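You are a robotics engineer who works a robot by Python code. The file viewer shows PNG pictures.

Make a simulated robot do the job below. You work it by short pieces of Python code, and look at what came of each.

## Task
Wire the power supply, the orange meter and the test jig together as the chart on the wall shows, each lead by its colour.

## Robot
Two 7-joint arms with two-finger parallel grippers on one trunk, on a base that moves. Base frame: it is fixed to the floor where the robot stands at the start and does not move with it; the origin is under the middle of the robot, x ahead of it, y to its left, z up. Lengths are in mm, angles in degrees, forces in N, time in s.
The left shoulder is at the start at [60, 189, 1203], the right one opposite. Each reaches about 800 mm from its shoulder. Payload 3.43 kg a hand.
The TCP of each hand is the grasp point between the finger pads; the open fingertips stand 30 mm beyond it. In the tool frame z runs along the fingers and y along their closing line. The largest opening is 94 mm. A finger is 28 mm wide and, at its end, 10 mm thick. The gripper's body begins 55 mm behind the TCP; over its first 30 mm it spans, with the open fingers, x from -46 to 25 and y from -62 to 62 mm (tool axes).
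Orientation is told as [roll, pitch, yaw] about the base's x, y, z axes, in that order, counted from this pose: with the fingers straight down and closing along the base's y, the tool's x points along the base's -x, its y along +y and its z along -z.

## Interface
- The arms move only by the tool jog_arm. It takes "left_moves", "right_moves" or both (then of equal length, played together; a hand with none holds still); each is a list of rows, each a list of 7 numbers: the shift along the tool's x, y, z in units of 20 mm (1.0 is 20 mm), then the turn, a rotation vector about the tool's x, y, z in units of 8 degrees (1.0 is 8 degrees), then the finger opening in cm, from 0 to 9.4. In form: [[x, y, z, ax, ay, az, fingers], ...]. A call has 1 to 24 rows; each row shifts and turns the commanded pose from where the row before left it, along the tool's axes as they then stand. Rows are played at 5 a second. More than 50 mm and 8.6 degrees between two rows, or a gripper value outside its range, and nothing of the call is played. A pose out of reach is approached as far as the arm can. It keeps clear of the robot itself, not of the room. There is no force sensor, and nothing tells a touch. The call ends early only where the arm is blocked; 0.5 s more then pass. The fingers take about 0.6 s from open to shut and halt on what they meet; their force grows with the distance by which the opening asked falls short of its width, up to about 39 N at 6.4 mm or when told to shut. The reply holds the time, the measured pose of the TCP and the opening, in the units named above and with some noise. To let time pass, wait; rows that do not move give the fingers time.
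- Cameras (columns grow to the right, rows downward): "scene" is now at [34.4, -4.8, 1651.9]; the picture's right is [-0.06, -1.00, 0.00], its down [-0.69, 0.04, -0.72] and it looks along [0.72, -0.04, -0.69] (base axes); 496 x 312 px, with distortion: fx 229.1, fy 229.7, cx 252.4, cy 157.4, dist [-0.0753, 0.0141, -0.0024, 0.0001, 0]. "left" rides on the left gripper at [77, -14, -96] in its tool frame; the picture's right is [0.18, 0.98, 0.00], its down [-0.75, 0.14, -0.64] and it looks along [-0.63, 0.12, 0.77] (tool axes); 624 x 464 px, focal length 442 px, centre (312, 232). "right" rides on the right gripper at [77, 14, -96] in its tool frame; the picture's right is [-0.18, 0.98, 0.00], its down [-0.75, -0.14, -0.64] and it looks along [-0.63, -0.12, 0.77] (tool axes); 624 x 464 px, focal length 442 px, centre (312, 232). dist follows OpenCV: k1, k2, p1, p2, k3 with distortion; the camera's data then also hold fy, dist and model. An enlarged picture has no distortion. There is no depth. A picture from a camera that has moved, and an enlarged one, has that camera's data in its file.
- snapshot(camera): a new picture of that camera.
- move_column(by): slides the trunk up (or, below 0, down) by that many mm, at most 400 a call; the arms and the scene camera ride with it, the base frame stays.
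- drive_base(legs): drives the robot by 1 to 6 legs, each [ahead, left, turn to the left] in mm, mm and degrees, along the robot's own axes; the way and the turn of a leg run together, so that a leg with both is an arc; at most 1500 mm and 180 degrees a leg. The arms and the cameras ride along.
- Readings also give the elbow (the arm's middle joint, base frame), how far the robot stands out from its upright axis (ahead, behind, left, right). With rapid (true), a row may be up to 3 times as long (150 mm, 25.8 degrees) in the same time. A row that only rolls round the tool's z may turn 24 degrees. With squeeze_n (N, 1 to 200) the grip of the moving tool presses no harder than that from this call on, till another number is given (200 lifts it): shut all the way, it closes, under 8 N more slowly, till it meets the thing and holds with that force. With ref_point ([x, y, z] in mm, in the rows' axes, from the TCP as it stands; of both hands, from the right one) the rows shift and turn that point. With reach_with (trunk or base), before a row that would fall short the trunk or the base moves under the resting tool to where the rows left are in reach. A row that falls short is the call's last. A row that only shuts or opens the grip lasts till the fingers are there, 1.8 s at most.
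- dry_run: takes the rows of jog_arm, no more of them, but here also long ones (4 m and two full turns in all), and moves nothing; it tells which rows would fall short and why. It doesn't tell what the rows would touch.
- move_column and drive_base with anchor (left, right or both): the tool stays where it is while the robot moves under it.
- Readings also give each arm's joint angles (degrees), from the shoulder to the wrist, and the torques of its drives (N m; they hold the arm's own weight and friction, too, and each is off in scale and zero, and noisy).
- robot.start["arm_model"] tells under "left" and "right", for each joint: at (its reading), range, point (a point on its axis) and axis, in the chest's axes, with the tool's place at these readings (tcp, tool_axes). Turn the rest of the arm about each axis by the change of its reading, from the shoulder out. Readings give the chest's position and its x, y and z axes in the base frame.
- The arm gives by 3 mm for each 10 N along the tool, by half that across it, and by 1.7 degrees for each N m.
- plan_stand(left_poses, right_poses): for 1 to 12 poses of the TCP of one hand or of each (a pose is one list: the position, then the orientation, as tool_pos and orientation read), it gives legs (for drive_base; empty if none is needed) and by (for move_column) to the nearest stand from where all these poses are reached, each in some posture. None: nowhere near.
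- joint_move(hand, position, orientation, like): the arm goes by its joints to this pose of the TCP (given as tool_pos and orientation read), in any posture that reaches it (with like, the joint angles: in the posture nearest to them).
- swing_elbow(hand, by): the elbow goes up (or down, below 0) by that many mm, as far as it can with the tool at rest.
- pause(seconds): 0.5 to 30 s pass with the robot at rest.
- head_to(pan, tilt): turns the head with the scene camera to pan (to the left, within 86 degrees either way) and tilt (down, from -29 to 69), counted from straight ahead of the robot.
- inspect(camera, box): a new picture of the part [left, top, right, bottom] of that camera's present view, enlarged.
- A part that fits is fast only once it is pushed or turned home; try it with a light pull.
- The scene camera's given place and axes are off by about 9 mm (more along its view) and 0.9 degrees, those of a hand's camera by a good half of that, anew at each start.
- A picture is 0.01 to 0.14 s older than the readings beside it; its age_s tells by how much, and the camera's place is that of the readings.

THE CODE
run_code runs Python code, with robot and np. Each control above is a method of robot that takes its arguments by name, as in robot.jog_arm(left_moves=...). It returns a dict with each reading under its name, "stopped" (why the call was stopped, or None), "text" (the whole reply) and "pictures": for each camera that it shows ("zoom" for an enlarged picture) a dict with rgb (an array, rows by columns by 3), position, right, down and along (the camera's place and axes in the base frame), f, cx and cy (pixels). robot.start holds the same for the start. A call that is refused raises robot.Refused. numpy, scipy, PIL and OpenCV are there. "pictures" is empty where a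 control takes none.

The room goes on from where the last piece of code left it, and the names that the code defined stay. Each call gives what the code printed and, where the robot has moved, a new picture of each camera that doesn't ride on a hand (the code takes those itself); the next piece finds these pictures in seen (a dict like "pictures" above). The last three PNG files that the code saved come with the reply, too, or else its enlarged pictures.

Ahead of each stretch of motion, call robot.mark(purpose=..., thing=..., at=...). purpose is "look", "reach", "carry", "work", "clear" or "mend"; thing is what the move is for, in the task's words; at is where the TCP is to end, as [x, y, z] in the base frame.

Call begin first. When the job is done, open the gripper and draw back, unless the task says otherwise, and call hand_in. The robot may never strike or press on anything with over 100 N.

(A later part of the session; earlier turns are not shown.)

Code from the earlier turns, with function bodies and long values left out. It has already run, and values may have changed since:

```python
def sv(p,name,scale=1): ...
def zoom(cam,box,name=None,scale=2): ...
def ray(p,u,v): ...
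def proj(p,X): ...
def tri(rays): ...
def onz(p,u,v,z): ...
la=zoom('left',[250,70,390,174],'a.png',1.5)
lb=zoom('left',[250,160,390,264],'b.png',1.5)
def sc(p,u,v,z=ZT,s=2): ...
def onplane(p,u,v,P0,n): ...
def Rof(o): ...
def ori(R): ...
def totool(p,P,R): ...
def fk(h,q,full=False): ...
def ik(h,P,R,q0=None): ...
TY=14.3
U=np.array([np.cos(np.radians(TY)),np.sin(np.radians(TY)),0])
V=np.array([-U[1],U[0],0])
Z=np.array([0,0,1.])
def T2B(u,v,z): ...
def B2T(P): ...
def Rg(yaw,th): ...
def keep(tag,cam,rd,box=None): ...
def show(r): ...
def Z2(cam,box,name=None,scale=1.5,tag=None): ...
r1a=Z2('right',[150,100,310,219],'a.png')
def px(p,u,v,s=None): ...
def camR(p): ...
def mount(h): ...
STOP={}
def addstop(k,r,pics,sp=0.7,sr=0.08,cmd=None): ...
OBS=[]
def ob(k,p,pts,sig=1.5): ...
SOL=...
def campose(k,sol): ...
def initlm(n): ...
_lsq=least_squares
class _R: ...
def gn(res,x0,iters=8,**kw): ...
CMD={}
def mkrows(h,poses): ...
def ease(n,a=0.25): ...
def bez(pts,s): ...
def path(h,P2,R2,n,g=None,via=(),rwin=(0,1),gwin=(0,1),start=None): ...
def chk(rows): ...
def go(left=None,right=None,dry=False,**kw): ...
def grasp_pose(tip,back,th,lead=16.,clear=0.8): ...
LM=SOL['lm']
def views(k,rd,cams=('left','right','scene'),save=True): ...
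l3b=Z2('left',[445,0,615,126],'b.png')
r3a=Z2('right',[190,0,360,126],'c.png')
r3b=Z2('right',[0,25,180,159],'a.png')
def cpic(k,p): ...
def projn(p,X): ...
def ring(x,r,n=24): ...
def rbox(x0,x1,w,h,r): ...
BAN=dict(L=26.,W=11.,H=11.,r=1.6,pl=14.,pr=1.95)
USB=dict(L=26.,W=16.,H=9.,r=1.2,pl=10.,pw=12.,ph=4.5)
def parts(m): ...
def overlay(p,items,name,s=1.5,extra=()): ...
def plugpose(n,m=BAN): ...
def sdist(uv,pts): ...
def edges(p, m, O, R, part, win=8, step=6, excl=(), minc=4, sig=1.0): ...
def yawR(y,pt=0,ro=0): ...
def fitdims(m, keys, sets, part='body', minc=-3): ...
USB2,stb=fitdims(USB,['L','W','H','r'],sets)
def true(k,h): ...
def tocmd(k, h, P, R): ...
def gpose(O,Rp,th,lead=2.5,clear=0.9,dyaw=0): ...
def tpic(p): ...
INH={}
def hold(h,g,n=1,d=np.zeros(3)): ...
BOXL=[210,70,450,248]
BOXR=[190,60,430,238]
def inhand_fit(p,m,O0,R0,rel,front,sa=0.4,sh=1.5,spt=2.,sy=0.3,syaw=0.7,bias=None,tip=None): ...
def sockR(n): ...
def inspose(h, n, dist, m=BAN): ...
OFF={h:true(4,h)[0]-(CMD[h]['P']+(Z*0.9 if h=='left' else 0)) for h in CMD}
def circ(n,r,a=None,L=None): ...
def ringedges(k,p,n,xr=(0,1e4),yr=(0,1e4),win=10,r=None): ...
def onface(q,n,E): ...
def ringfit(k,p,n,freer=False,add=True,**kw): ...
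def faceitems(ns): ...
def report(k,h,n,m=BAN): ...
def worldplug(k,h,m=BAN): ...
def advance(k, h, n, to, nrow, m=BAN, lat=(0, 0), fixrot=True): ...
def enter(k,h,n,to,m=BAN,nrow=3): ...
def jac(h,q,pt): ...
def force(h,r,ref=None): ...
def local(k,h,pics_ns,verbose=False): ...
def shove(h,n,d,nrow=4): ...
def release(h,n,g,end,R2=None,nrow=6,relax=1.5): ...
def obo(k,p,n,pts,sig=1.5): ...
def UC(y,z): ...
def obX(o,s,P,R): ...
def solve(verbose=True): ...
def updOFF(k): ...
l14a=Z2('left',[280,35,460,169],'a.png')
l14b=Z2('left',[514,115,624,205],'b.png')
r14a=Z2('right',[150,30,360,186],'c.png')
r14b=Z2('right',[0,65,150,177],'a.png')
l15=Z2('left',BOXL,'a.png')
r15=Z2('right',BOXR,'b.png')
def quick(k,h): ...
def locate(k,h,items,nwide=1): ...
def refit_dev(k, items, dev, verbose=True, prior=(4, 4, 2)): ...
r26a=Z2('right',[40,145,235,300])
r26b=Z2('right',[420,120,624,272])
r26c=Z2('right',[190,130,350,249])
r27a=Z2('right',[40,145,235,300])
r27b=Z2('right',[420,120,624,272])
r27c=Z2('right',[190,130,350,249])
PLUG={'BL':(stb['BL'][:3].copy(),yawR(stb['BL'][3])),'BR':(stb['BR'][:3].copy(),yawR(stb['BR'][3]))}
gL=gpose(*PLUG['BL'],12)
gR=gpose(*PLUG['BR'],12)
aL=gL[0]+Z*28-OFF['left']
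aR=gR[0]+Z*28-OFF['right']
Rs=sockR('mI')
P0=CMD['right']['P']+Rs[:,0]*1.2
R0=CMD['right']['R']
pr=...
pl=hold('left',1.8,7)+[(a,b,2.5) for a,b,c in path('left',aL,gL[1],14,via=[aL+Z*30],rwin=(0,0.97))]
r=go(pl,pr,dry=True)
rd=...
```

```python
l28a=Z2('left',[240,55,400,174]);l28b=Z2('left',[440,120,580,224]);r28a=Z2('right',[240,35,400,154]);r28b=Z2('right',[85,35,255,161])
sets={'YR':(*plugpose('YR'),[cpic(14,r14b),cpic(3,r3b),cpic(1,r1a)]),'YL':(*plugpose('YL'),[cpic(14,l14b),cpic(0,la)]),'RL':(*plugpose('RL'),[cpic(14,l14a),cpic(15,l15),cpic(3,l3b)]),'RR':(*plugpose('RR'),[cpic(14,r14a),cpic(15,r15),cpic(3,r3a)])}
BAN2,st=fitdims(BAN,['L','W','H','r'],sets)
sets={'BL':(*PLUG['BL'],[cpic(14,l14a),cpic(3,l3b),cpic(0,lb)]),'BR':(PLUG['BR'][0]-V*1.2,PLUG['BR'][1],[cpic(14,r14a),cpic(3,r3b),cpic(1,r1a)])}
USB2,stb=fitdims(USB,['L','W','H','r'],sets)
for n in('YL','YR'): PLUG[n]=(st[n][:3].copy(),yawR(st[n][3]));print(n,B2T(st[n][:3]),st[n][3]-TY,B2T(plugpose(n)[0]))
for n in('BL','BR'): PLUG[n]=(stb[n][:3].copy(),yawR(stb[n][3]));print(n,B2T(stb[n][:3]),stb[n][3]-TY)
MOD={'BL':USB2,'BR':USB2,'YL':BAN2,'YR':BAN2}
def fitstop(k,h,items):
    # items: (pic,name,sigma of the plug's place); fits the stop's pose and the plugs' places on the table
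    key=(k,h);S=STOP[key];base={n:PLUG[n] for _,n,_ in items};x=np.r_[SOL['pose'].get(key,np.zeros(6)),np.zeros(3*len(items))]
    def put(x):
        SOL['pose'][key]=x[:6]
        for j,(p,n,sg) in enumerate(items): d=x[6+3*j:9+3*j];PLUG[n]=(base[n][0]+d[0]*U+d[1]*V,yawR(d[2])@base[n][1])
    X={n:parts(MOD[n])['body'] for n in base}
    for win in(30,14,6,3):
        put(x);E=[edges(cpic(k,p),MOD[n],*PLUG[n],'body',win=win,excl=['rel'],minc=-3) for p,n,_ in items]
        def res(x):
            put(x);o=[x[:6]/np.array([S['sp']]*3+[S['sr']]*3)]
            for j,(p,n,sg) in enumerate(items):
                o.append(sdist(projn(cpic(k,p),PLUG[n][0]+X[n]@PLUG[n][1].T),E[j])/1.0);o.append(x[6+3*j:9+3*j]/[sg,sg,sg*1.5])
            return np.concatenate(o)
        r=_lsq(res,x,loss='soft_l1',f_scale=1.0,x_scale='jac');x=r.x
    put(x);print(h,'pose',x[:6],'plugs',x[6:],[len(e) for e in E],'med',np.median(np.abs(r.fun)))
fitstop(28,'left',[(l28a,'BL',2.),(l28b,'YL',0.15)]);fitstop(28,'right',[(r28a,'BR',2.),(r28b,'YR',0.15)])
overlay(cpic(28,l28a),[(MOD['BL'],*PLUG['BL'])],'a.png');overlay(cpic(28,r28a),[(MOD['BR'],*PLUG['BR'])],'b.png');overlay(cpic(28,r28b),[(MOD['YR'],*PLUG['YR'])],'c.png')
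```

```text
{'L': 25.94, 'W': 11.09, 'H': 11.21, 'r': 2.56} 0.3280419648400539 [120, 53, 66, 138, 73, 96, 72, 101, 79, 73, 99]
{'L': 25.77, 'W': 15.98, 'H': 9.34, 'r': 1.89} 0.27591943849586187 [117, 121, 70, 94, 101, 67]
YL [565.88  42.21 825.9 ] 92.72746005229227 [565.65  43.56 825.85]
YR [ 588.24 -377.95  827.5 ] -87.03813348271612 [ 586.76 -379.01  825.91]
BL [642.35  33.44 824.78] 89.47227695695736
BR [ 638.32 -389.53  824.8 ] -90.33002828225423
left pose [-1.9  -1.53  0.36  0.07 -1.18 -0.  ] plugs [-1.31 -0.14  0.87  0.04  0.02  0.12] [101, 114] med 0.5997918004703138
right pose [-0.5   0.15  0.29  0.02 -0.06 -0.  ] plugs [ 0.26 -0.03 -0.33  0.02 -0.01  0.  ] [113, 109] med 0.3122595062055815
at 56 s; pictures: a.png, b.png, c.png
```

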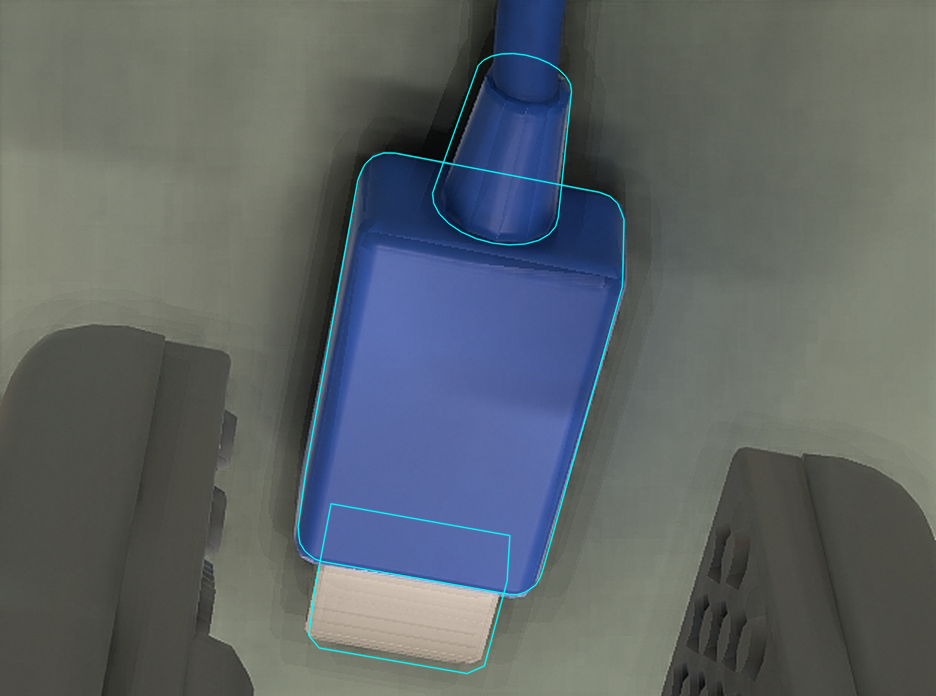

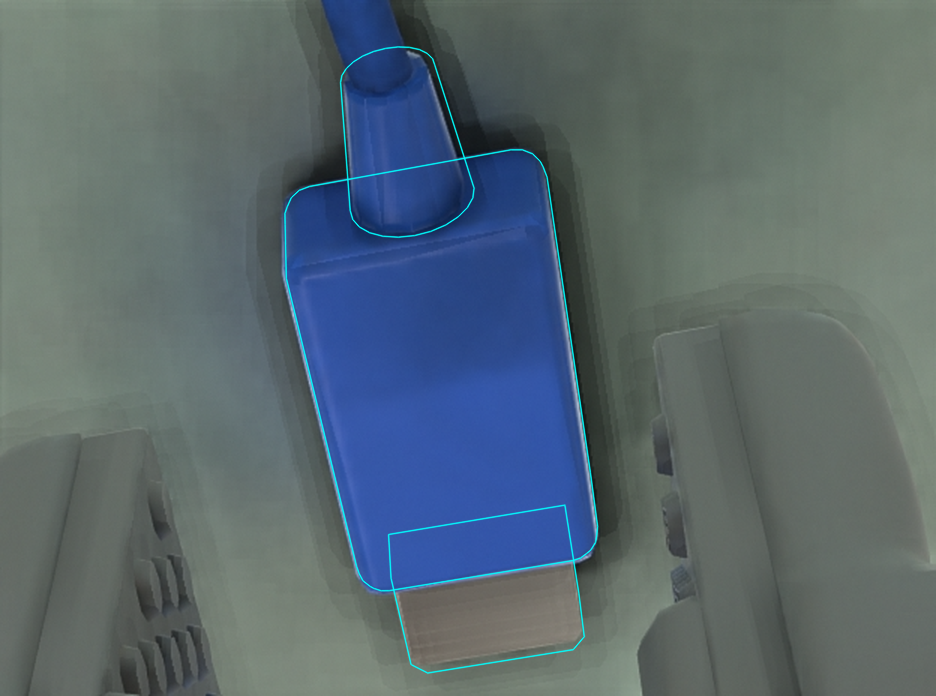

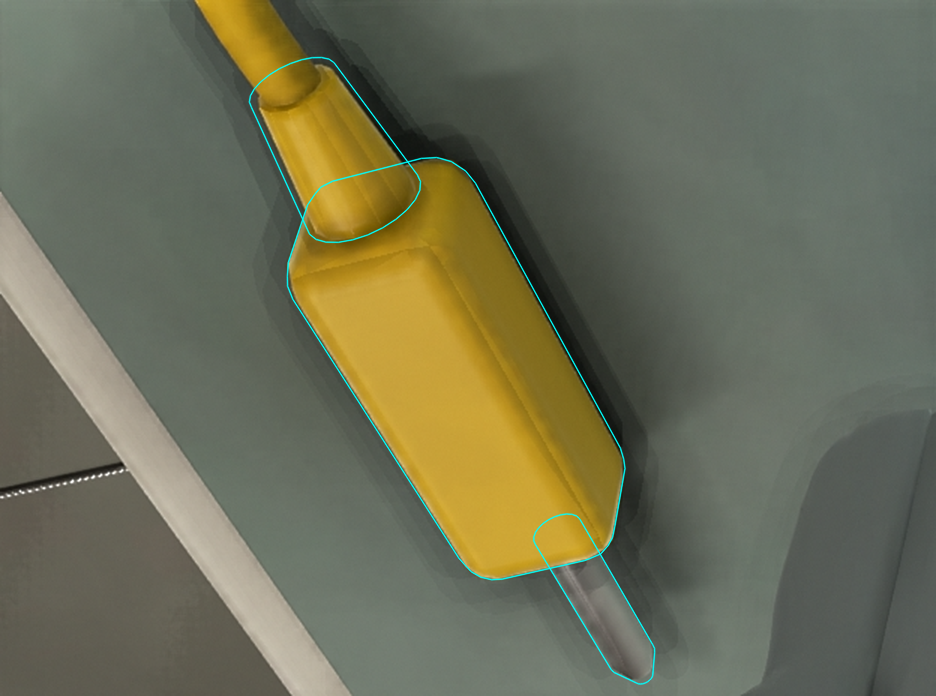

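```python
for n in('YL','YR'): PLUG[n]=plugpose(n);MOD[n]=BAN
for n in('BL','BR'): PLUG[n]=(stb[n][:3].copy(),yawR(stb[n][3]))
USB.update(USB2);USB['pl']=9.0;MOD['BL']=MOD['BR']=USB
def fitstop(k,h,items):
    key=(k,h);S=STOP[key];base={n:PLUG[n] for _,n,_ in items};x=np.zeros(6+3*len(items))
    def put(x):
        SOL['pose'][key]=x[:6]
        for j,(p,n,sg) in enumerate(items): d=x[6+3*j:9+3*j];PLUG[n]=(base[n][0]+d[0]*U+d[1]*V,yawR(d[2])@base[n][1])
    X={n:parts(MOD[n])['body'] for n in base}
    for win in(30,14,6,3):
        put(x);E=[edges(cpic(k,p),MOD[n],*PLUG[n],'body',win=win,excl=['rel'],minc=-3) for p,n,_ in items]
        def res(x,w=None):
            put(x);o=[x[:6]/np.array([S['sp']]*3+[S['sr']]*3)]
            for j,(p,n,sg) in enumerate(items):
                e=sdist(projn(cpic(k,p),PLUG[n][0]+X[n]@PLUG[n][1].T),E[j]);c=max(1.,win/4);e=np.sign(e)*c*np.sqrt(2*(np.sqrt(1+(e/c)**2)-1))
                o.append(e/(0.7*np.sqrt(len(e)/6)));o.append(x[6+3*j:9+3*j]/[sg,sg,sg*1.5])
            return np.concatenate(o)
        r=_lsq(res,x,x_scale='jac');x=r.x
    put(x);print(h,'pose',x[:6],'plugs',x[6:],[len(e) for e in E],'cost',r.cost)
fitstop(28,'left',[(l28a,'BL',1.),(l28b,'YL',0.2)]);fitstop(28,'right',[(r28a,'BR',1.),(r28b,'YR',0.2)])
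overlay(cpic(28,l28a),[(MOD['BL'],*PLUG['BL'])],'a.png');overlay(cpic(28,l28b),[(MOD['YL'],*PLUG['YL'])],'b.png')
gL=gpose(*PLUG['BL'],12,clear=0.8);gR=gpose(*PLUG['BR'],12,clear=1.0)
for h,g in(('left',gL),('right',gR)): print(h,B2T(true(28,h)[0]),ori(true(28,h)[1]),B2T(g[0]),ori(g[1]))
```

```text
left pose [-0.71 -0.49 -0.57 -0.   -0.03  0.01] plugs [-0.69  0.07  0.34  0.09  0.02  0.03] [104, 105] cost 14.35330686638881
right pose [-1.08 -0.43 -0.25 -0.01 -0.   -0.01] plugs [-0.4  -0.08 -0.12  0.11  0.02  0.07] [113, 88] cost 11.592919645269477
left [642.37  11.24 879.32] [ -0.02 -12.15 103.75] [641.59  11.08 853.39] [  0.   -12.   104.12]
right [ 637.29 -365.97  881.12] [  0.17 -12.06 -75.84] [ 638.1  -367.17  853.59] [  0.   -12.   -76.15]
at 56 s; pictures: a.png, b.png
```

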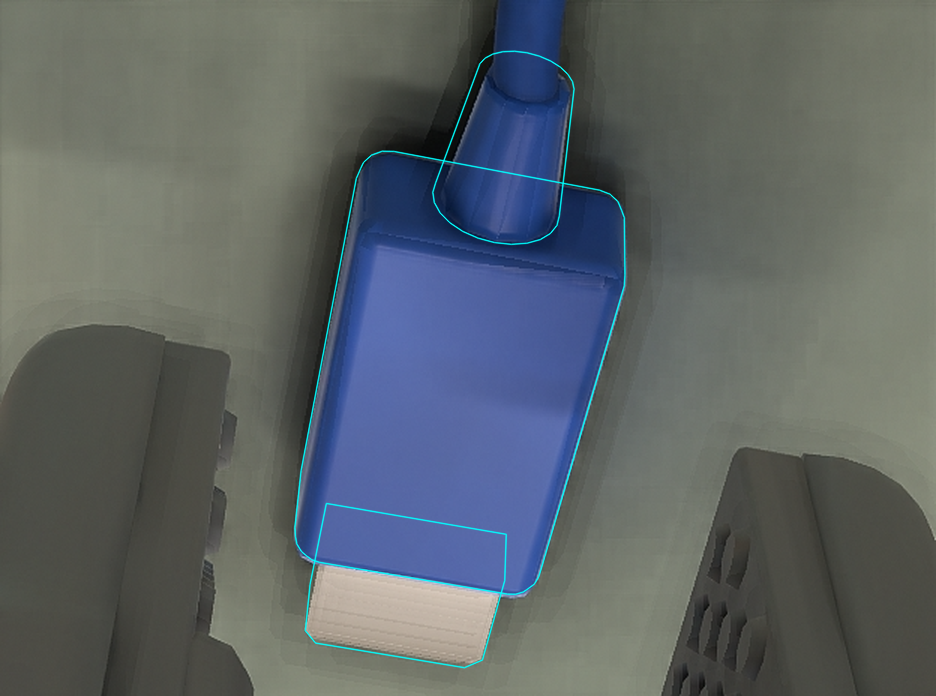

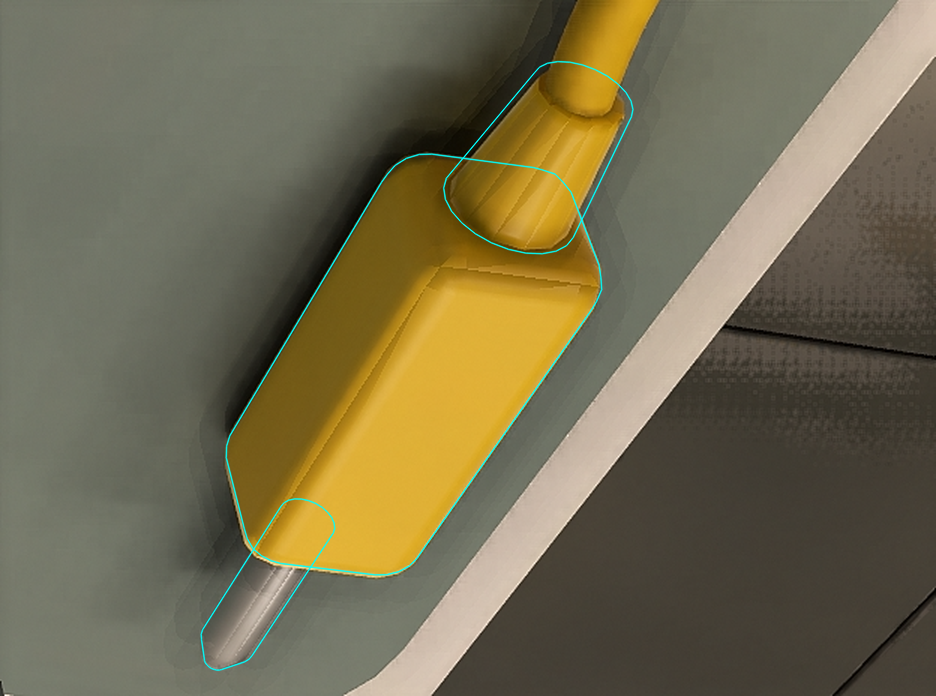

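```python
gL=gpose(*PLUG['BL'],12,lead=3.0,clear=0.7);gR=gpose(*PLUG['BR'],12,lead=3.0,clear=1.0)
for h in CMD: OFF[h]=0.4*OFF[h]+0.6*(true(28,h)[0]-CMD[h]['P'])
cl=(gL[0]-OFF['left'],gL[1]);cr=(gR[0]-OFF['right'],gR[1])
robot.mark(purpose='reach',thing='blue lead',at=gL[0].round(1).tolist())
rd=go(path('left',*cl,6,via=[cl[0]+Z*16],rwin=(0,0.5)),path('right',*cr,6,via=[cr[0]+Z*16],rwin=(0,0.5)))
V29=views(29,rd,save=False)
l29=Z2('left',BOXL);r29=Z2('right',BOXR);l29b=Z2('left',[470,170,624,285]);r29b=Z2('right',[40,80,220,214])
fitstop(29,'left',[(l29,'BL',0.3),(l29b,'YL',0.2)]);fitstop(29,'right',[(r29,'BR',0.3),(r29b,'YR',0.2)])
for h,n,p,nm in(('left','BL',l29,'a.png'),('right','BR',r29,'b.png')):
    P,R=true(29,h);O,Rp=PLUG[n];INH[h]=(R.T@(O-P),R.T@Rp)
    print(h,B2T(P),'corner z',(P+R@[14,0,30])[2]-SOL['zt'][0],'front corner',Rp.T@(P+R@[-14,0,30]-O),'in hand',INH[h][0],INH[h][1][:,0])
    overlay(tpic(p),[(USB,*INH[h])],nm)
```

```text
left [640.83  10.44 853.2 ] [0.0, -12.5, 103.8] 24.7 [-7.2, 43.0, 14.1, 104.5, -32.6, 23.1, 127.4]
right [ 638.18 -366.38  853.8 ] [0.1, -12.1, -75.9] 24.6 [-6.1, 32.5, 33.7, 92.3, -28.9, 25.5, 122.7]
t 57.4 stopped None chest [241.1, -117.4, 1126.9]
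  meas-cmd left [-1.65 -0.4   1.33] [ 0.49  0.12 -0.32]
  meas-cmd right [-2.06  0.36  1.45] [-0.07 -0.12  0.27]
left pose [-0.76  0.06 -0.41  0.01 -0.02 -0.  ] plugs [ 0.14  0.03 -0.05 -0.   -0.03 -0.01] [74, 84] cost 10.60802111907304
right pose [-0.89 -0.25 -0.03 -0.01 -0.03 -0.01] plugs [ 0.01  0.15 -0.19  0.07 -0.07  0.03] [72, 96] cost 19.456825788572846
left [640.43  10.51 852.47] corner z -0.16437184349717882 front corner [-2.95  1.16  1.38] in hand [-16.59  -1.14  31.98] [-0.98  0.    0.21]
right [ 637.65 -367.11  852.7 ] corner z 0.09700041483415589 front corner [-2.37 -0.27  1.49] in hand [-16.01   0.25  31.96] [-0.98 -0.01  0.21]
at 57 s; pictures: scene, a.png, b.png
```

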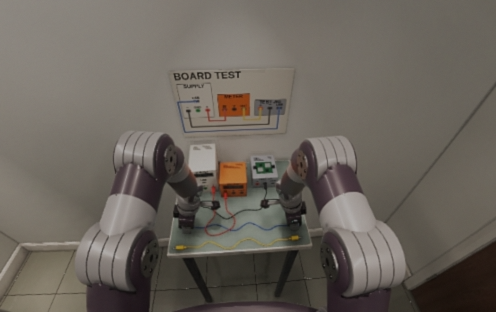

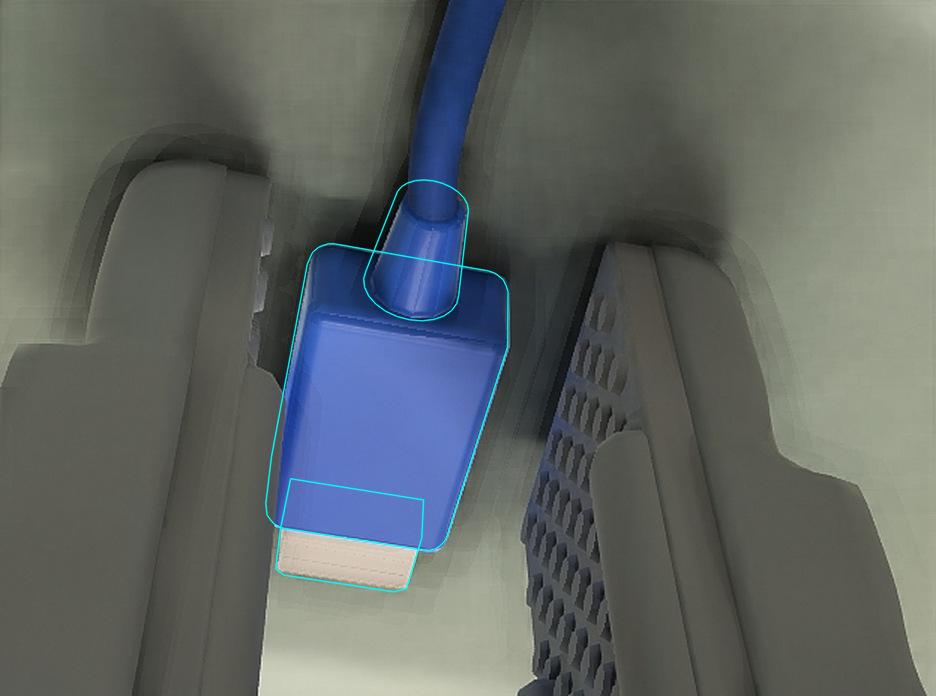

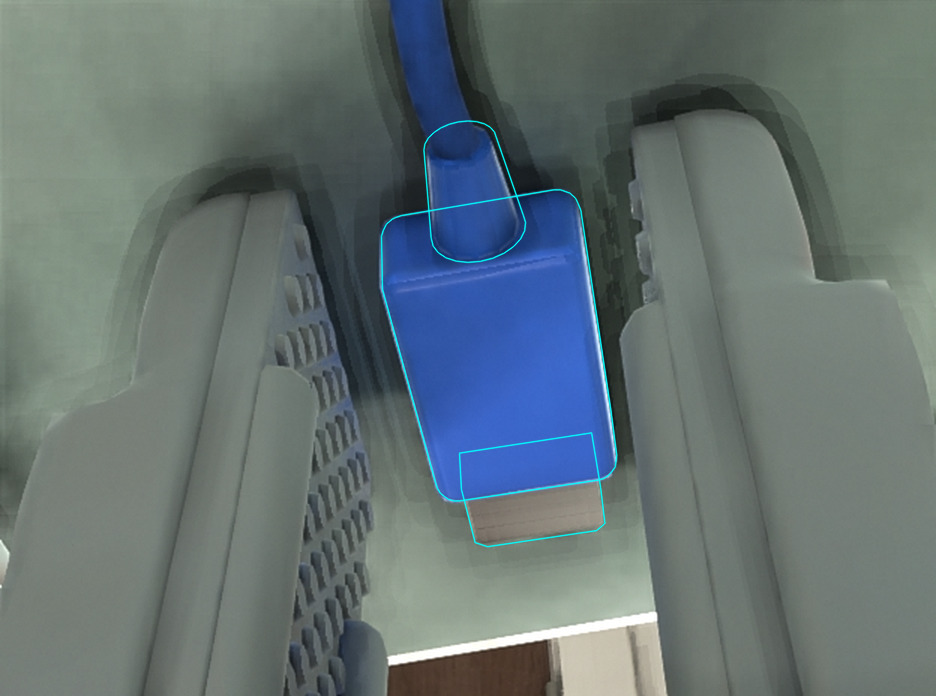

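```python
print(rd['left_joint torques'],rd['right_joint torques'])
bL=inhand_fit(l29,USB,*INH['left'],(434,208),(400,545));bR=inhand_fit(r29,USB,*INH['right'],(459,146),(500,494));print(bL,bR)
robot.mark(purpose='reach',thing='blue lead',at=gL[0].round(1).tolist())
rd=go(hold('left',1.9,1,Z*0.6)+hold('left',0,2,Z*0.6),hold('right',1.9,1,Z*0.4)+hold('right',0,2,Z*0.4))
print(rd['left_joint torques'],rd['right_joint torques'])
V30=views(30,rd,save=False)
l30=Z2('left',BOXL,'a.png');r30=Z2('right',BOXR,'b.png')
```

```text
[0.44, -12.9, -7.15, -1.9, -0.05, 0.13, -0.05] [-0.44, -9.83, -6.58, -2.04, -0.13, 0.08, 0.04]
[-1.81 -3.95 -1.48] [ 0.96 -2.21 -0.83]
left [640.76  10.56 853.6 ] [0.1, -12.2, 104.2] 14.8 [-7.1, 43.1, 13.9, 104.4, -32.0, 23.4, 127.3]
right [ 639.37 -365.76  853.8 ] [-0.1, -12.1, -75.9] 14.9 [-6.1, 32.6, 33.3, 92.2, -28.4, 26.0, 122.1]
t 58.6 stopped None chest [240.8, -117.4, 1126.9]
  meas-cmd left [-1.72 -0.28  1.13] [0.17 0.14 0.1 ]
  meas-cmd right [-0.87  0.99  1.05] [-0.12  0.07  0.23]
[0.44, -12.51, -7.22, -2.16, -0.05, 0.16, -0.06] [-0.33, -9.63, -6.97, -2.26, -0.17, -0.13, 0.03]
at 59 s; pictures: scene, a.png, b.png
```

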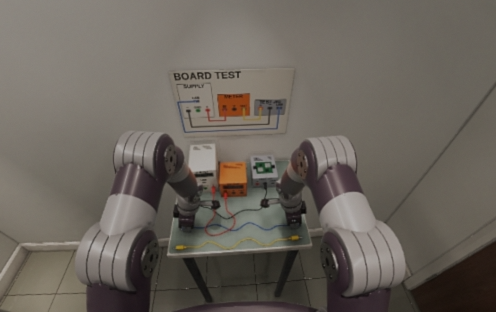

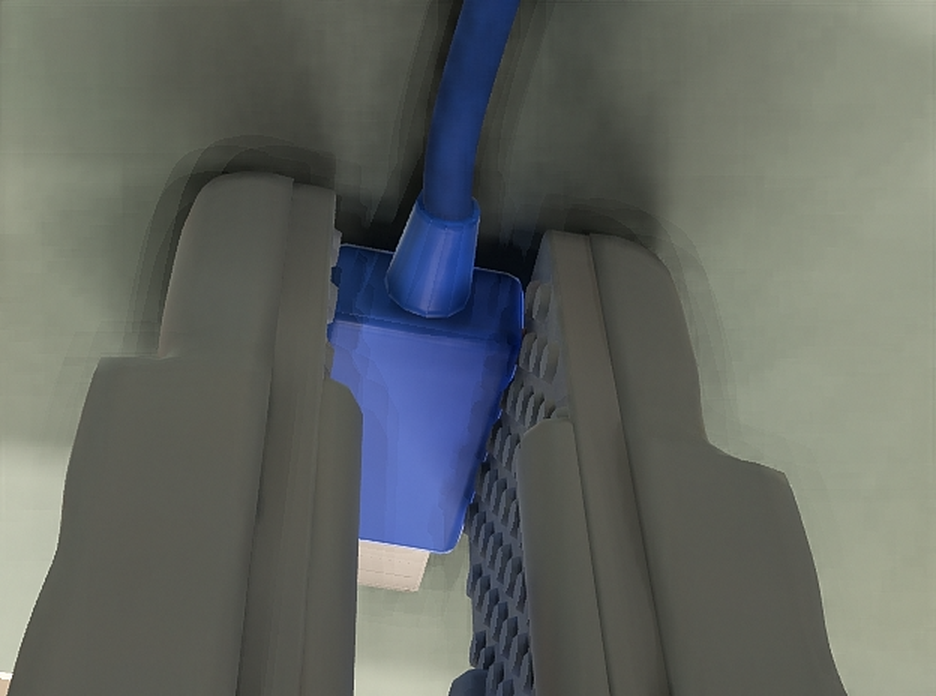

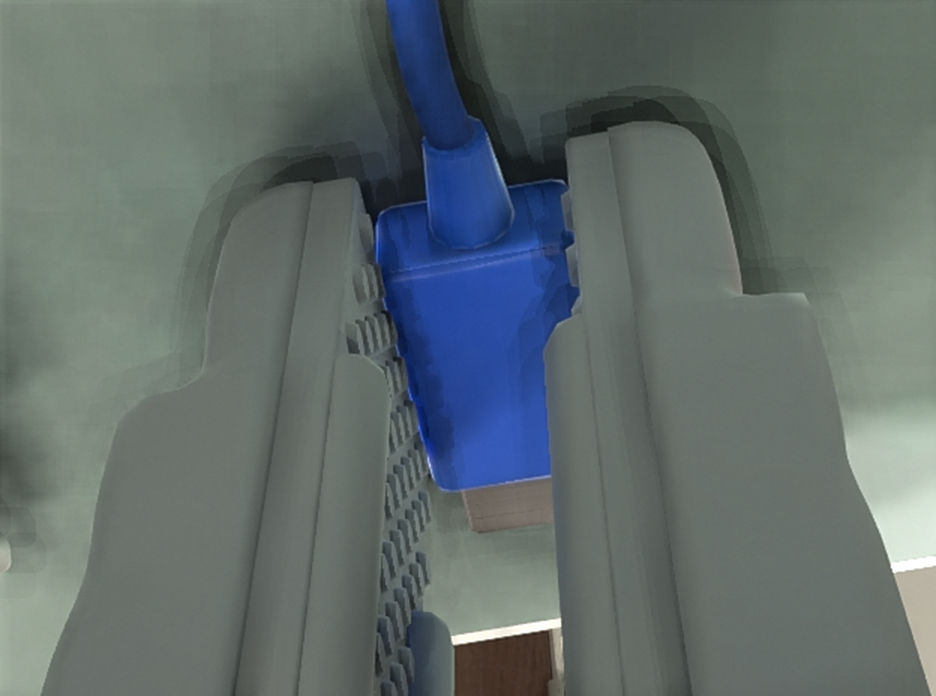

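```python
INH['left']=inhand_fit(l30,USB,*INH['left'],(448,210),(400,546),bias=bL,spt=0.3,sa=0.4,sh=0.6)
INH['right']=inhand_fit(r30,USB,*INH['right'],(455,135),(500,484),bias=bR,spt=0.3,sa=0.4,sh=0.6)
print(INH['left'][0],INH['right'][0])
OFF['left']=T2B(-1.6,-0.4,1.9);OFF['right']=T2B(-2.1,-0.3,1.5)
iL=inspose('left','sU',10,USB);iR=inspose('right','jU',10,USB)
aL=iL[0]-OFF['left'];aR=iR[0]-OFF['right']
print(B2T(iL[0]),ori(iL[1]),B2T(iR[0]),ori(iR[1]))
pl=path('left',aL,iL[1],17,via=[CMD['left']['P']+Z*60-V*10,aL-U*45+Z*5],rwin=(0.06,0.92));pr=path('right',aR,iR[1],17,via=[CMD['right']['P']+Z*50+V*10,aR-U*45+Z*12],rwin=(0.06,0.92))
for a,b in list(zip(pl,pr))[::2]: print(B2T(a[0]),round(ori(a[1])[2]-TY),B2T(b[0]),round(ori(b[1])[2]-TY))
r=go(pl,pr,dry=True)
if 'every row' in r['text'] and max(chk(mkrows('left',pl))[1],chk(mkrows('right',pr))[1])<8.5:
    robot.mark(purpose='carry',thing='blue lead',at=iL[0].round(1).tolist())
    rd=go(pl,pr)
    V31=views(31,rd)
    s31=Z2('scene',[172,160,302,242],'s.png',2)
```

```text
shift [-0.04  1.04  0.09 -0.02  0.08] res [ 0.15  0.32  0.36 -0.09  0.15  0.28 -0.57  0.37]
  shift [-0.38 -0.14 -0.8   0.15  0.07] res [-0.23  0.24 -0.18 -0.94 -1.33  0.24  0.71 -0.57]
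[-16.57  -0.1   31.89] [-15.47   0.11  32.65]
[758.17 -41.25 915.7 ] [  0.   -12.25  18.38] [ 775.64 -313.24  878.74] [  0.   -12.    15.83]
[642.5   10.55 854.11] 90 [ 640.26 -366.46  854.12] -90
[643.92   7.73 866.33] 88 [ 642.07 -363.6   863.93] -88
[652.37   0.08 885.35] 73 [ 652.74 -355.71  877.63] -73
[668.62 -10.43 900.12] 58 [ 672.98 -344.79  885.88] -56
[689.92 -21.48 909.35] 42 [ 698.98 -333.25  888.43] -39
[713.97 -31.36 914.03] 26 [ 727.48 -322.9   886.78] -22
[738.37 -38.36 915.14] 11 [ 755.16 -315.56  882.45] -6
[754.68 -40.69 914.31] 4 [ 772.57 -313.12  878.57] 2
[759.77 -40.85 913.8 ] 4 [ 777.74 -312.94  877.24] 2
[(np.float64(13.225831066515255), np.float64(7.818866326418428)), (np.float64(15.232351691055456), np.float64(8.388271660264706))]
every row is in reach
left [758.08 -40.5  915.6 ] [0.0, -12.5, 18.4] 14.8 [-7.4, 48.2, 0.7, 93.6, -5.8, 25.2, 16.6]
right [ 775.9  -312.32  879.  ] [-0.1, -12.2, 15.8] 14.9 [-6.2, 49.2, 13.5, 79.2, -2.5, 26.0, 6.6]
t 62.5 stopped None chest [241.6, -117.2, 1126.8]
  meas-cmd left [-1.68  0.35  1.8 ] [ 0.08 -0.24  0.02]
  meas-cmd right [-1.85  0.62  1.76] [-0.04 -0.22 -0.05]
at 62 s; pictures: scene, l.png, r.png, s.png
```

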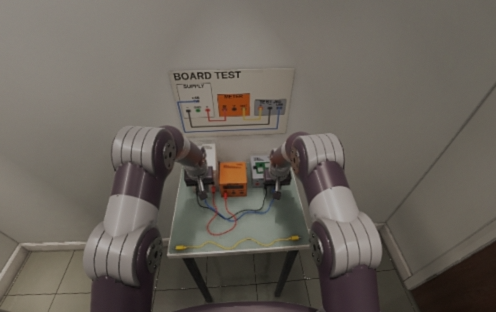

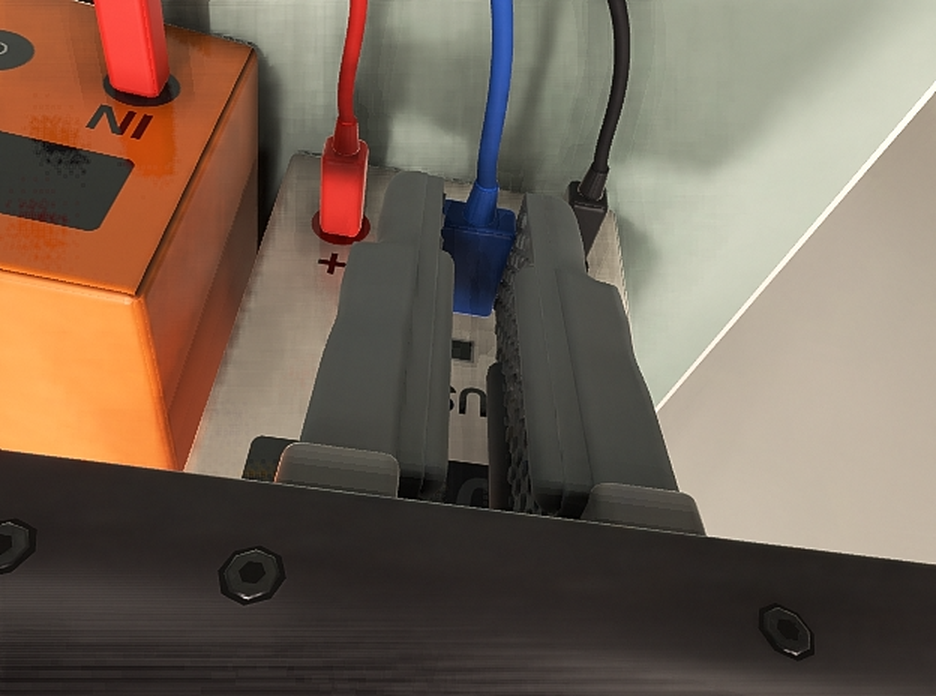

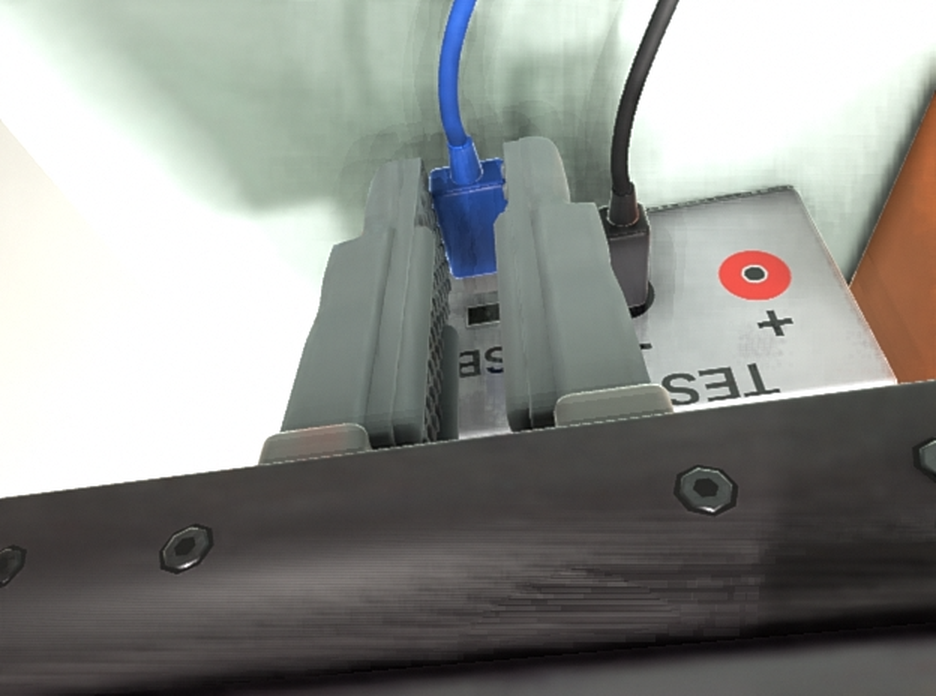

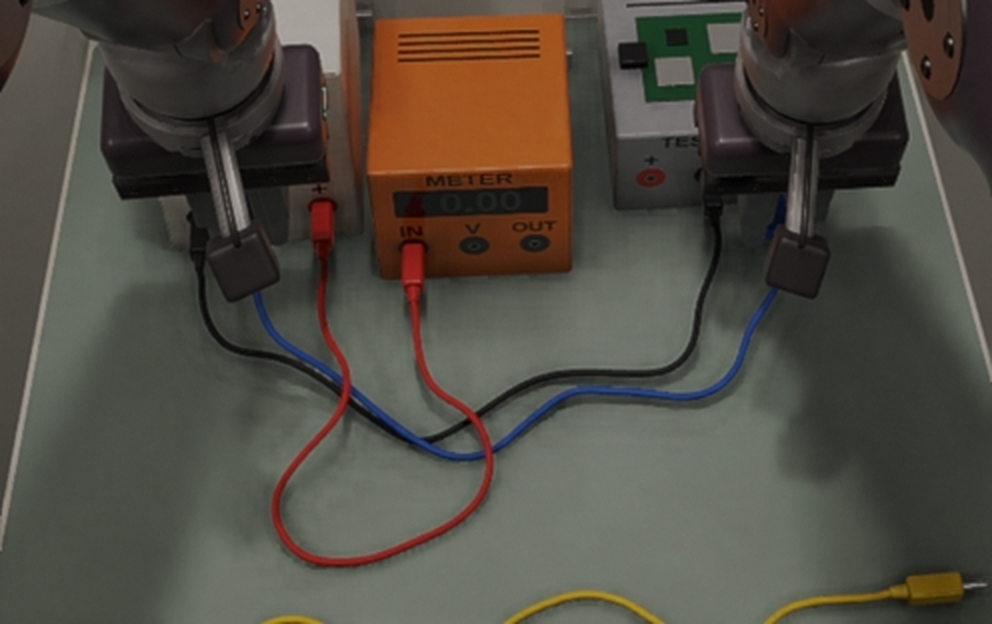

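```python
l31=Z2('left',[260,110,440,290],'a.png');r31=Z2('right',[230,80,430,240],'b.png');l31a=Z2('left',[0,10,260,203],'c.png');r31a=Z2('right',[440,140,560,229])
print(l31['f'],r31['f'])
```

```text
1139.3 1281.7
at 62 s; pictures: a.png, b.png, c.png
```

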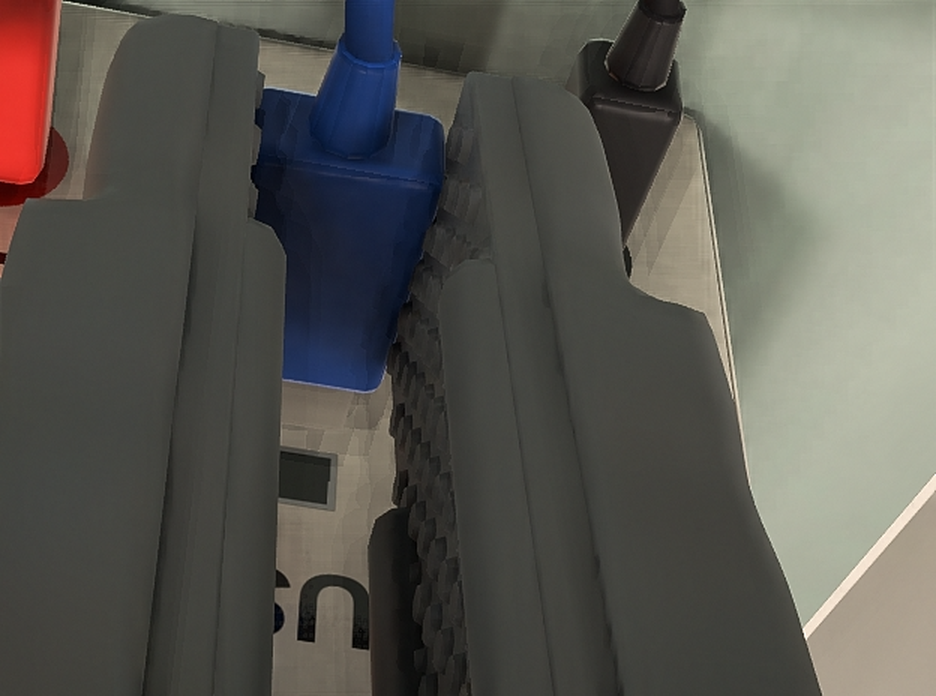

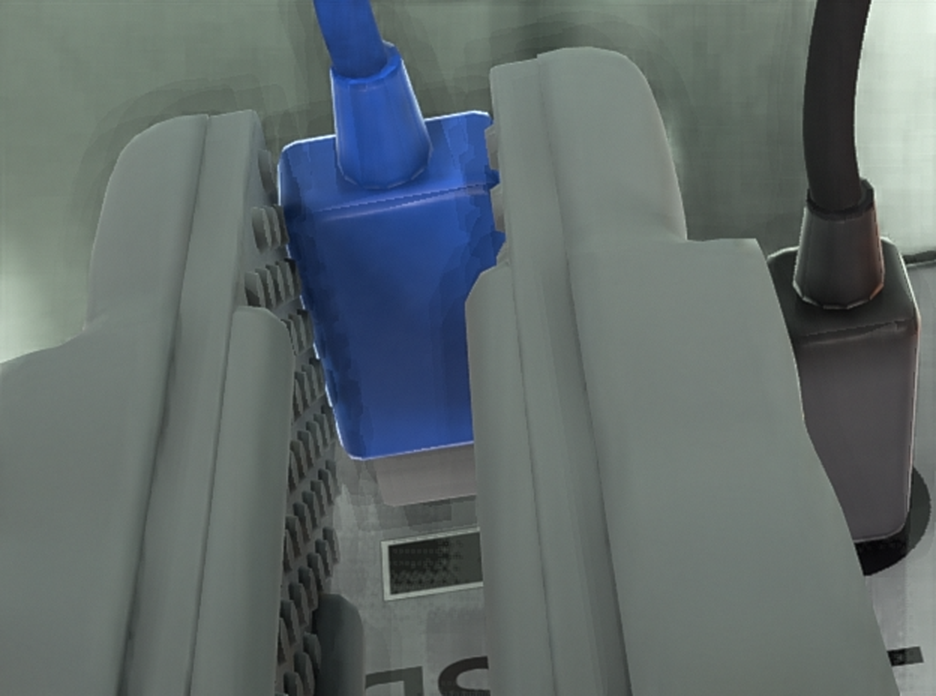

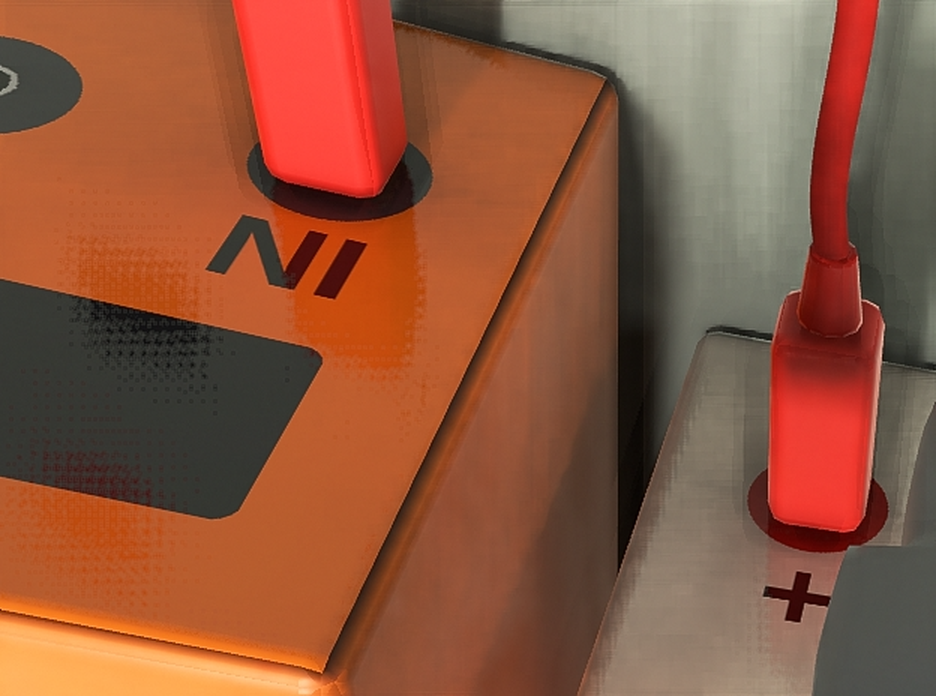

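```python
obo(31,l31,'sU',[(UC(1,-1),(338,453.5)),(UC(1,1),(334,511))]);obo(31,r31,'jU',[(UC(-1,-1),(382,541)),(UC(-1,1),(385,601))])
quick(31,'left');quick(31,'right')
locate(31,'left',[(l31a,'sP',dict(yr=(470,545),win=7)),(l31a,'mI',dict(yr=(150,1000),win=8)),(l31a,'mV',dict(win=8))],0)
locate(31,'right',[(r31a,'jP',{})],1)
report(31,'left','sU',USB);report(31,'right','jU',USB)
def urect(n,w=7.3,h=3.5): return np.array([LM[n]+sockR(n)@[-0.3,y*w,z*h] for y,z in((-1,-1),(1,-1),(1,1),(-1,1))])
overlay(cpic(31,l31),[worldplug(31,'left',USB)],'a.png',extra=[urect('sU')]+faceitems(['sM','sP']));overlay(cpic(31,r31),[worldplug(31,'right',USB)],'b.png',extra=[urect('jU')]+faceitems(['jM']))
overlay(cpic(31,l31a),[(BAN,LM['mI'],sockR('mI')),(BAN,LM['sP'],sockR('sP'))],'c.png',extra=faceitems(['mI','mV','sP']))
```

```text
sP n 63 / 65 off [ 0.03 -0.01] sd [0.05 0.07] px [818.61 503.54]
mI n 73 / 74 off [-0.02  0.05] sd [0.06 0.07] px [341.37 170.31]
mV n 52 / 52 off [0.03 0.01] sd [0.09 0.07] px [-18.04  82.88]
res [ 0.27 -0.44  0.    0.25  0.03 -0.44 -0.54  0.39  0.23 -0.02 -0.26  0.05  0.43 -0.19 -0.1  -0.09]
jP n 118 / 120 off [-0.03 -0.  ] sd [0.05 0.05] px [490.33 338.37]
res [-0.36 -0.28  0.72  0.06 -0.    0.01 -0.2  -0.22 -0.2   0.26  0.24  0.01]
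left sU tip (along,left,up) [-9.27 -0.28  0.13] yaw,pitch,roll [0.21 0.19 0.06]
right jU tip (along,left,up) [-9.64  0.91  0.55] yaw,pitch,roll [-0.4   0.16 -0.25]
at 62 s; pictures: a.png, b.png, c.png
```

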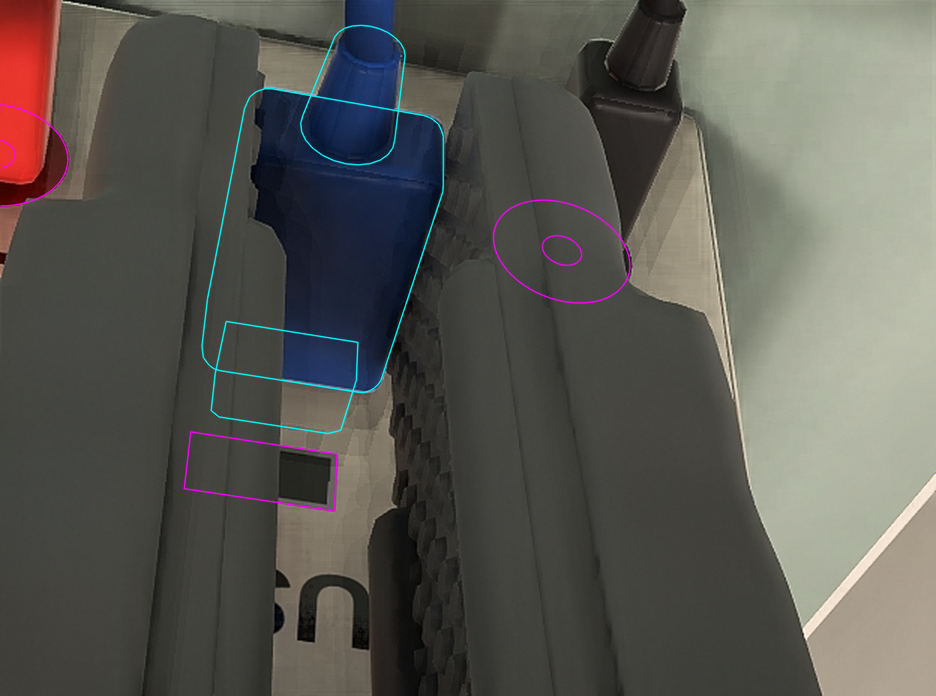

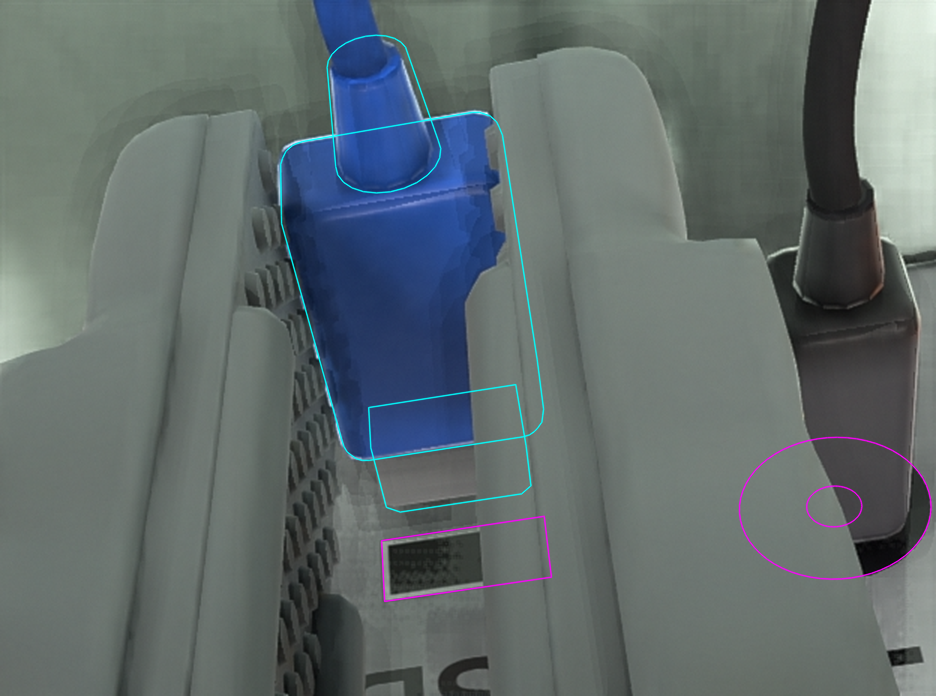

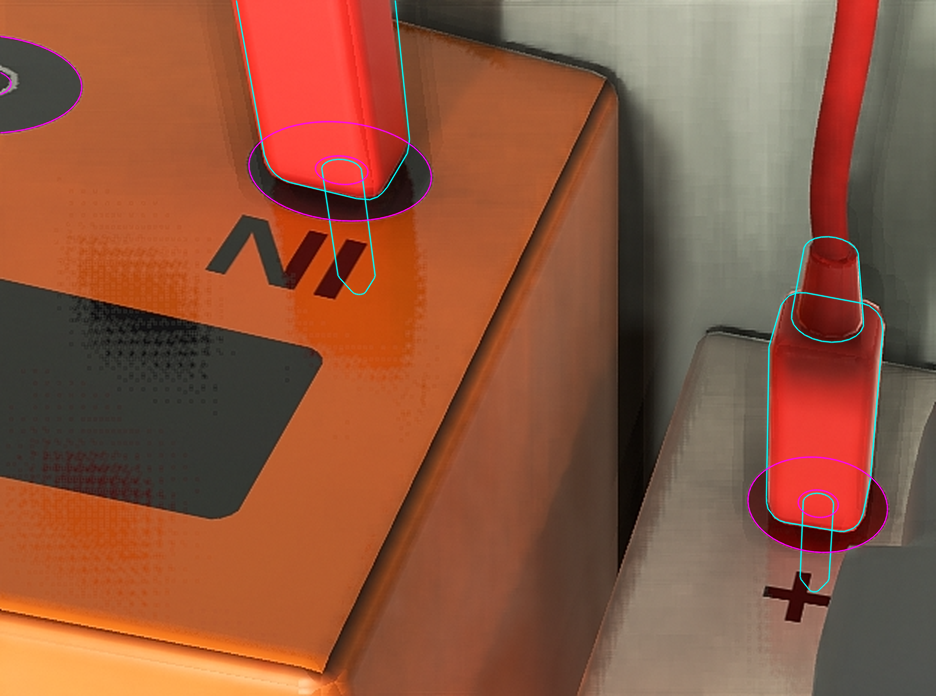

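```python
TQREF={h:np.array(rd[h+'_joint torques']) for h in CMD}
robot.mark(purpose='carry',thing='blue lead',at=inspose('left','sU',1,USB)[0].round(1).tolist())
rd=go(advance(31,'left','sU',-1.5,4,USB),advance(31,'right','jU',-1.5,4,USB))
V32=views(32,rd,save=False)
l32=Z2('left',[270,170,370,244],'a.png');r32=Z2('right',[270,150,370,224],'b.png');l32a=Z2('left',[0,0,260,193]);r32a=Z2('right',[440,125,570,222])
locate(32,'left',[(l32a,'sP',dict(yr=(450,545),win=7)),(l32a,'mI',dict(yr=(100,1000),win=8))],0)
locate(32,'right',[(r32a,'jP',{})],1)
report(32,'left','sU',USB);report(32,'right','jU',USB);force('left',rd);force('right',rd)
overlay(cpic(32,l32a),[],'c.png',extra=faceitems(['mI','mV','sP']))
```

```text
left sU tip (along,left,up) [-9.27 -0.28  0.13] yaw,pitch,roll [0.21 0.19 0.06]
right jU tip (along,left,up) [-9.64  0.91  0.55] yaw,pitch,roll [-0.4   0.16 -0.25]
left [767.13 -40.64 914.1 ] [0.0, -12.5, 18.4] 14.8 [-7.2, 49.6, 0.1, 91.4, -5.5, 26.6, 16.1]
right [ 782.9  -313.18  878.6 ] [-0.1, -12.2, 15.8] 14.9 [-6.0, 50.9, 12.7, 77.0, -2.3, 27.3, 6.2]
t 63.8 stopped None chest [241.4, -117.3, 1126.8]
  meas-cmd left [-0.37 -0.62  0.42] [ 0.08 -0.24  0.02]
  meas-cmd right [-3.    0.45  1.9 ] [-0.04 -0.22 -0.05]
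sP n 87 / 88 off [-0.02 -0.03] sd [0.05 0.07] px [820.82 487.82]
mI n 82 / 82 off [0.03 0.1 ] sd [0.06 0.07] px [324.26 129.99]
res [-0.55 -0.1   0.4   0.1   0.   -0.2   0.08  0.38 -0.06 -0.37]
jP n 120 / 120 off [0. 0.] sd [0.05 0.05] px [516.09 325.86]
res [-0.01 -0.3  -0.24 -0.05  0.01 -0.01 -0.04 -0.03]
left sU tip (along,left,up) [-1.28 -0.31 -0.18] yaw,pitch,roll [0.2  0.2  0.06]
right jU tip (along,left,up) [-1.95 -0.45 -0.79] yaw,pitch,roll [-0.41  0.19 -0.23]
left push (fwd,left,up) N [-0.48  0.2   0.66] res [ 0.19  0.71 -0.3  -0.62  0.05  0.07 -0.02]
right push (fwd,left,up) N [-0.91  0.2   1.82] res [ 0.06  0.52 -0.22 -0.45  0.01  0.05 -0.02]
at 64 s; pictures: scene, a.png, b.png, c.png
```

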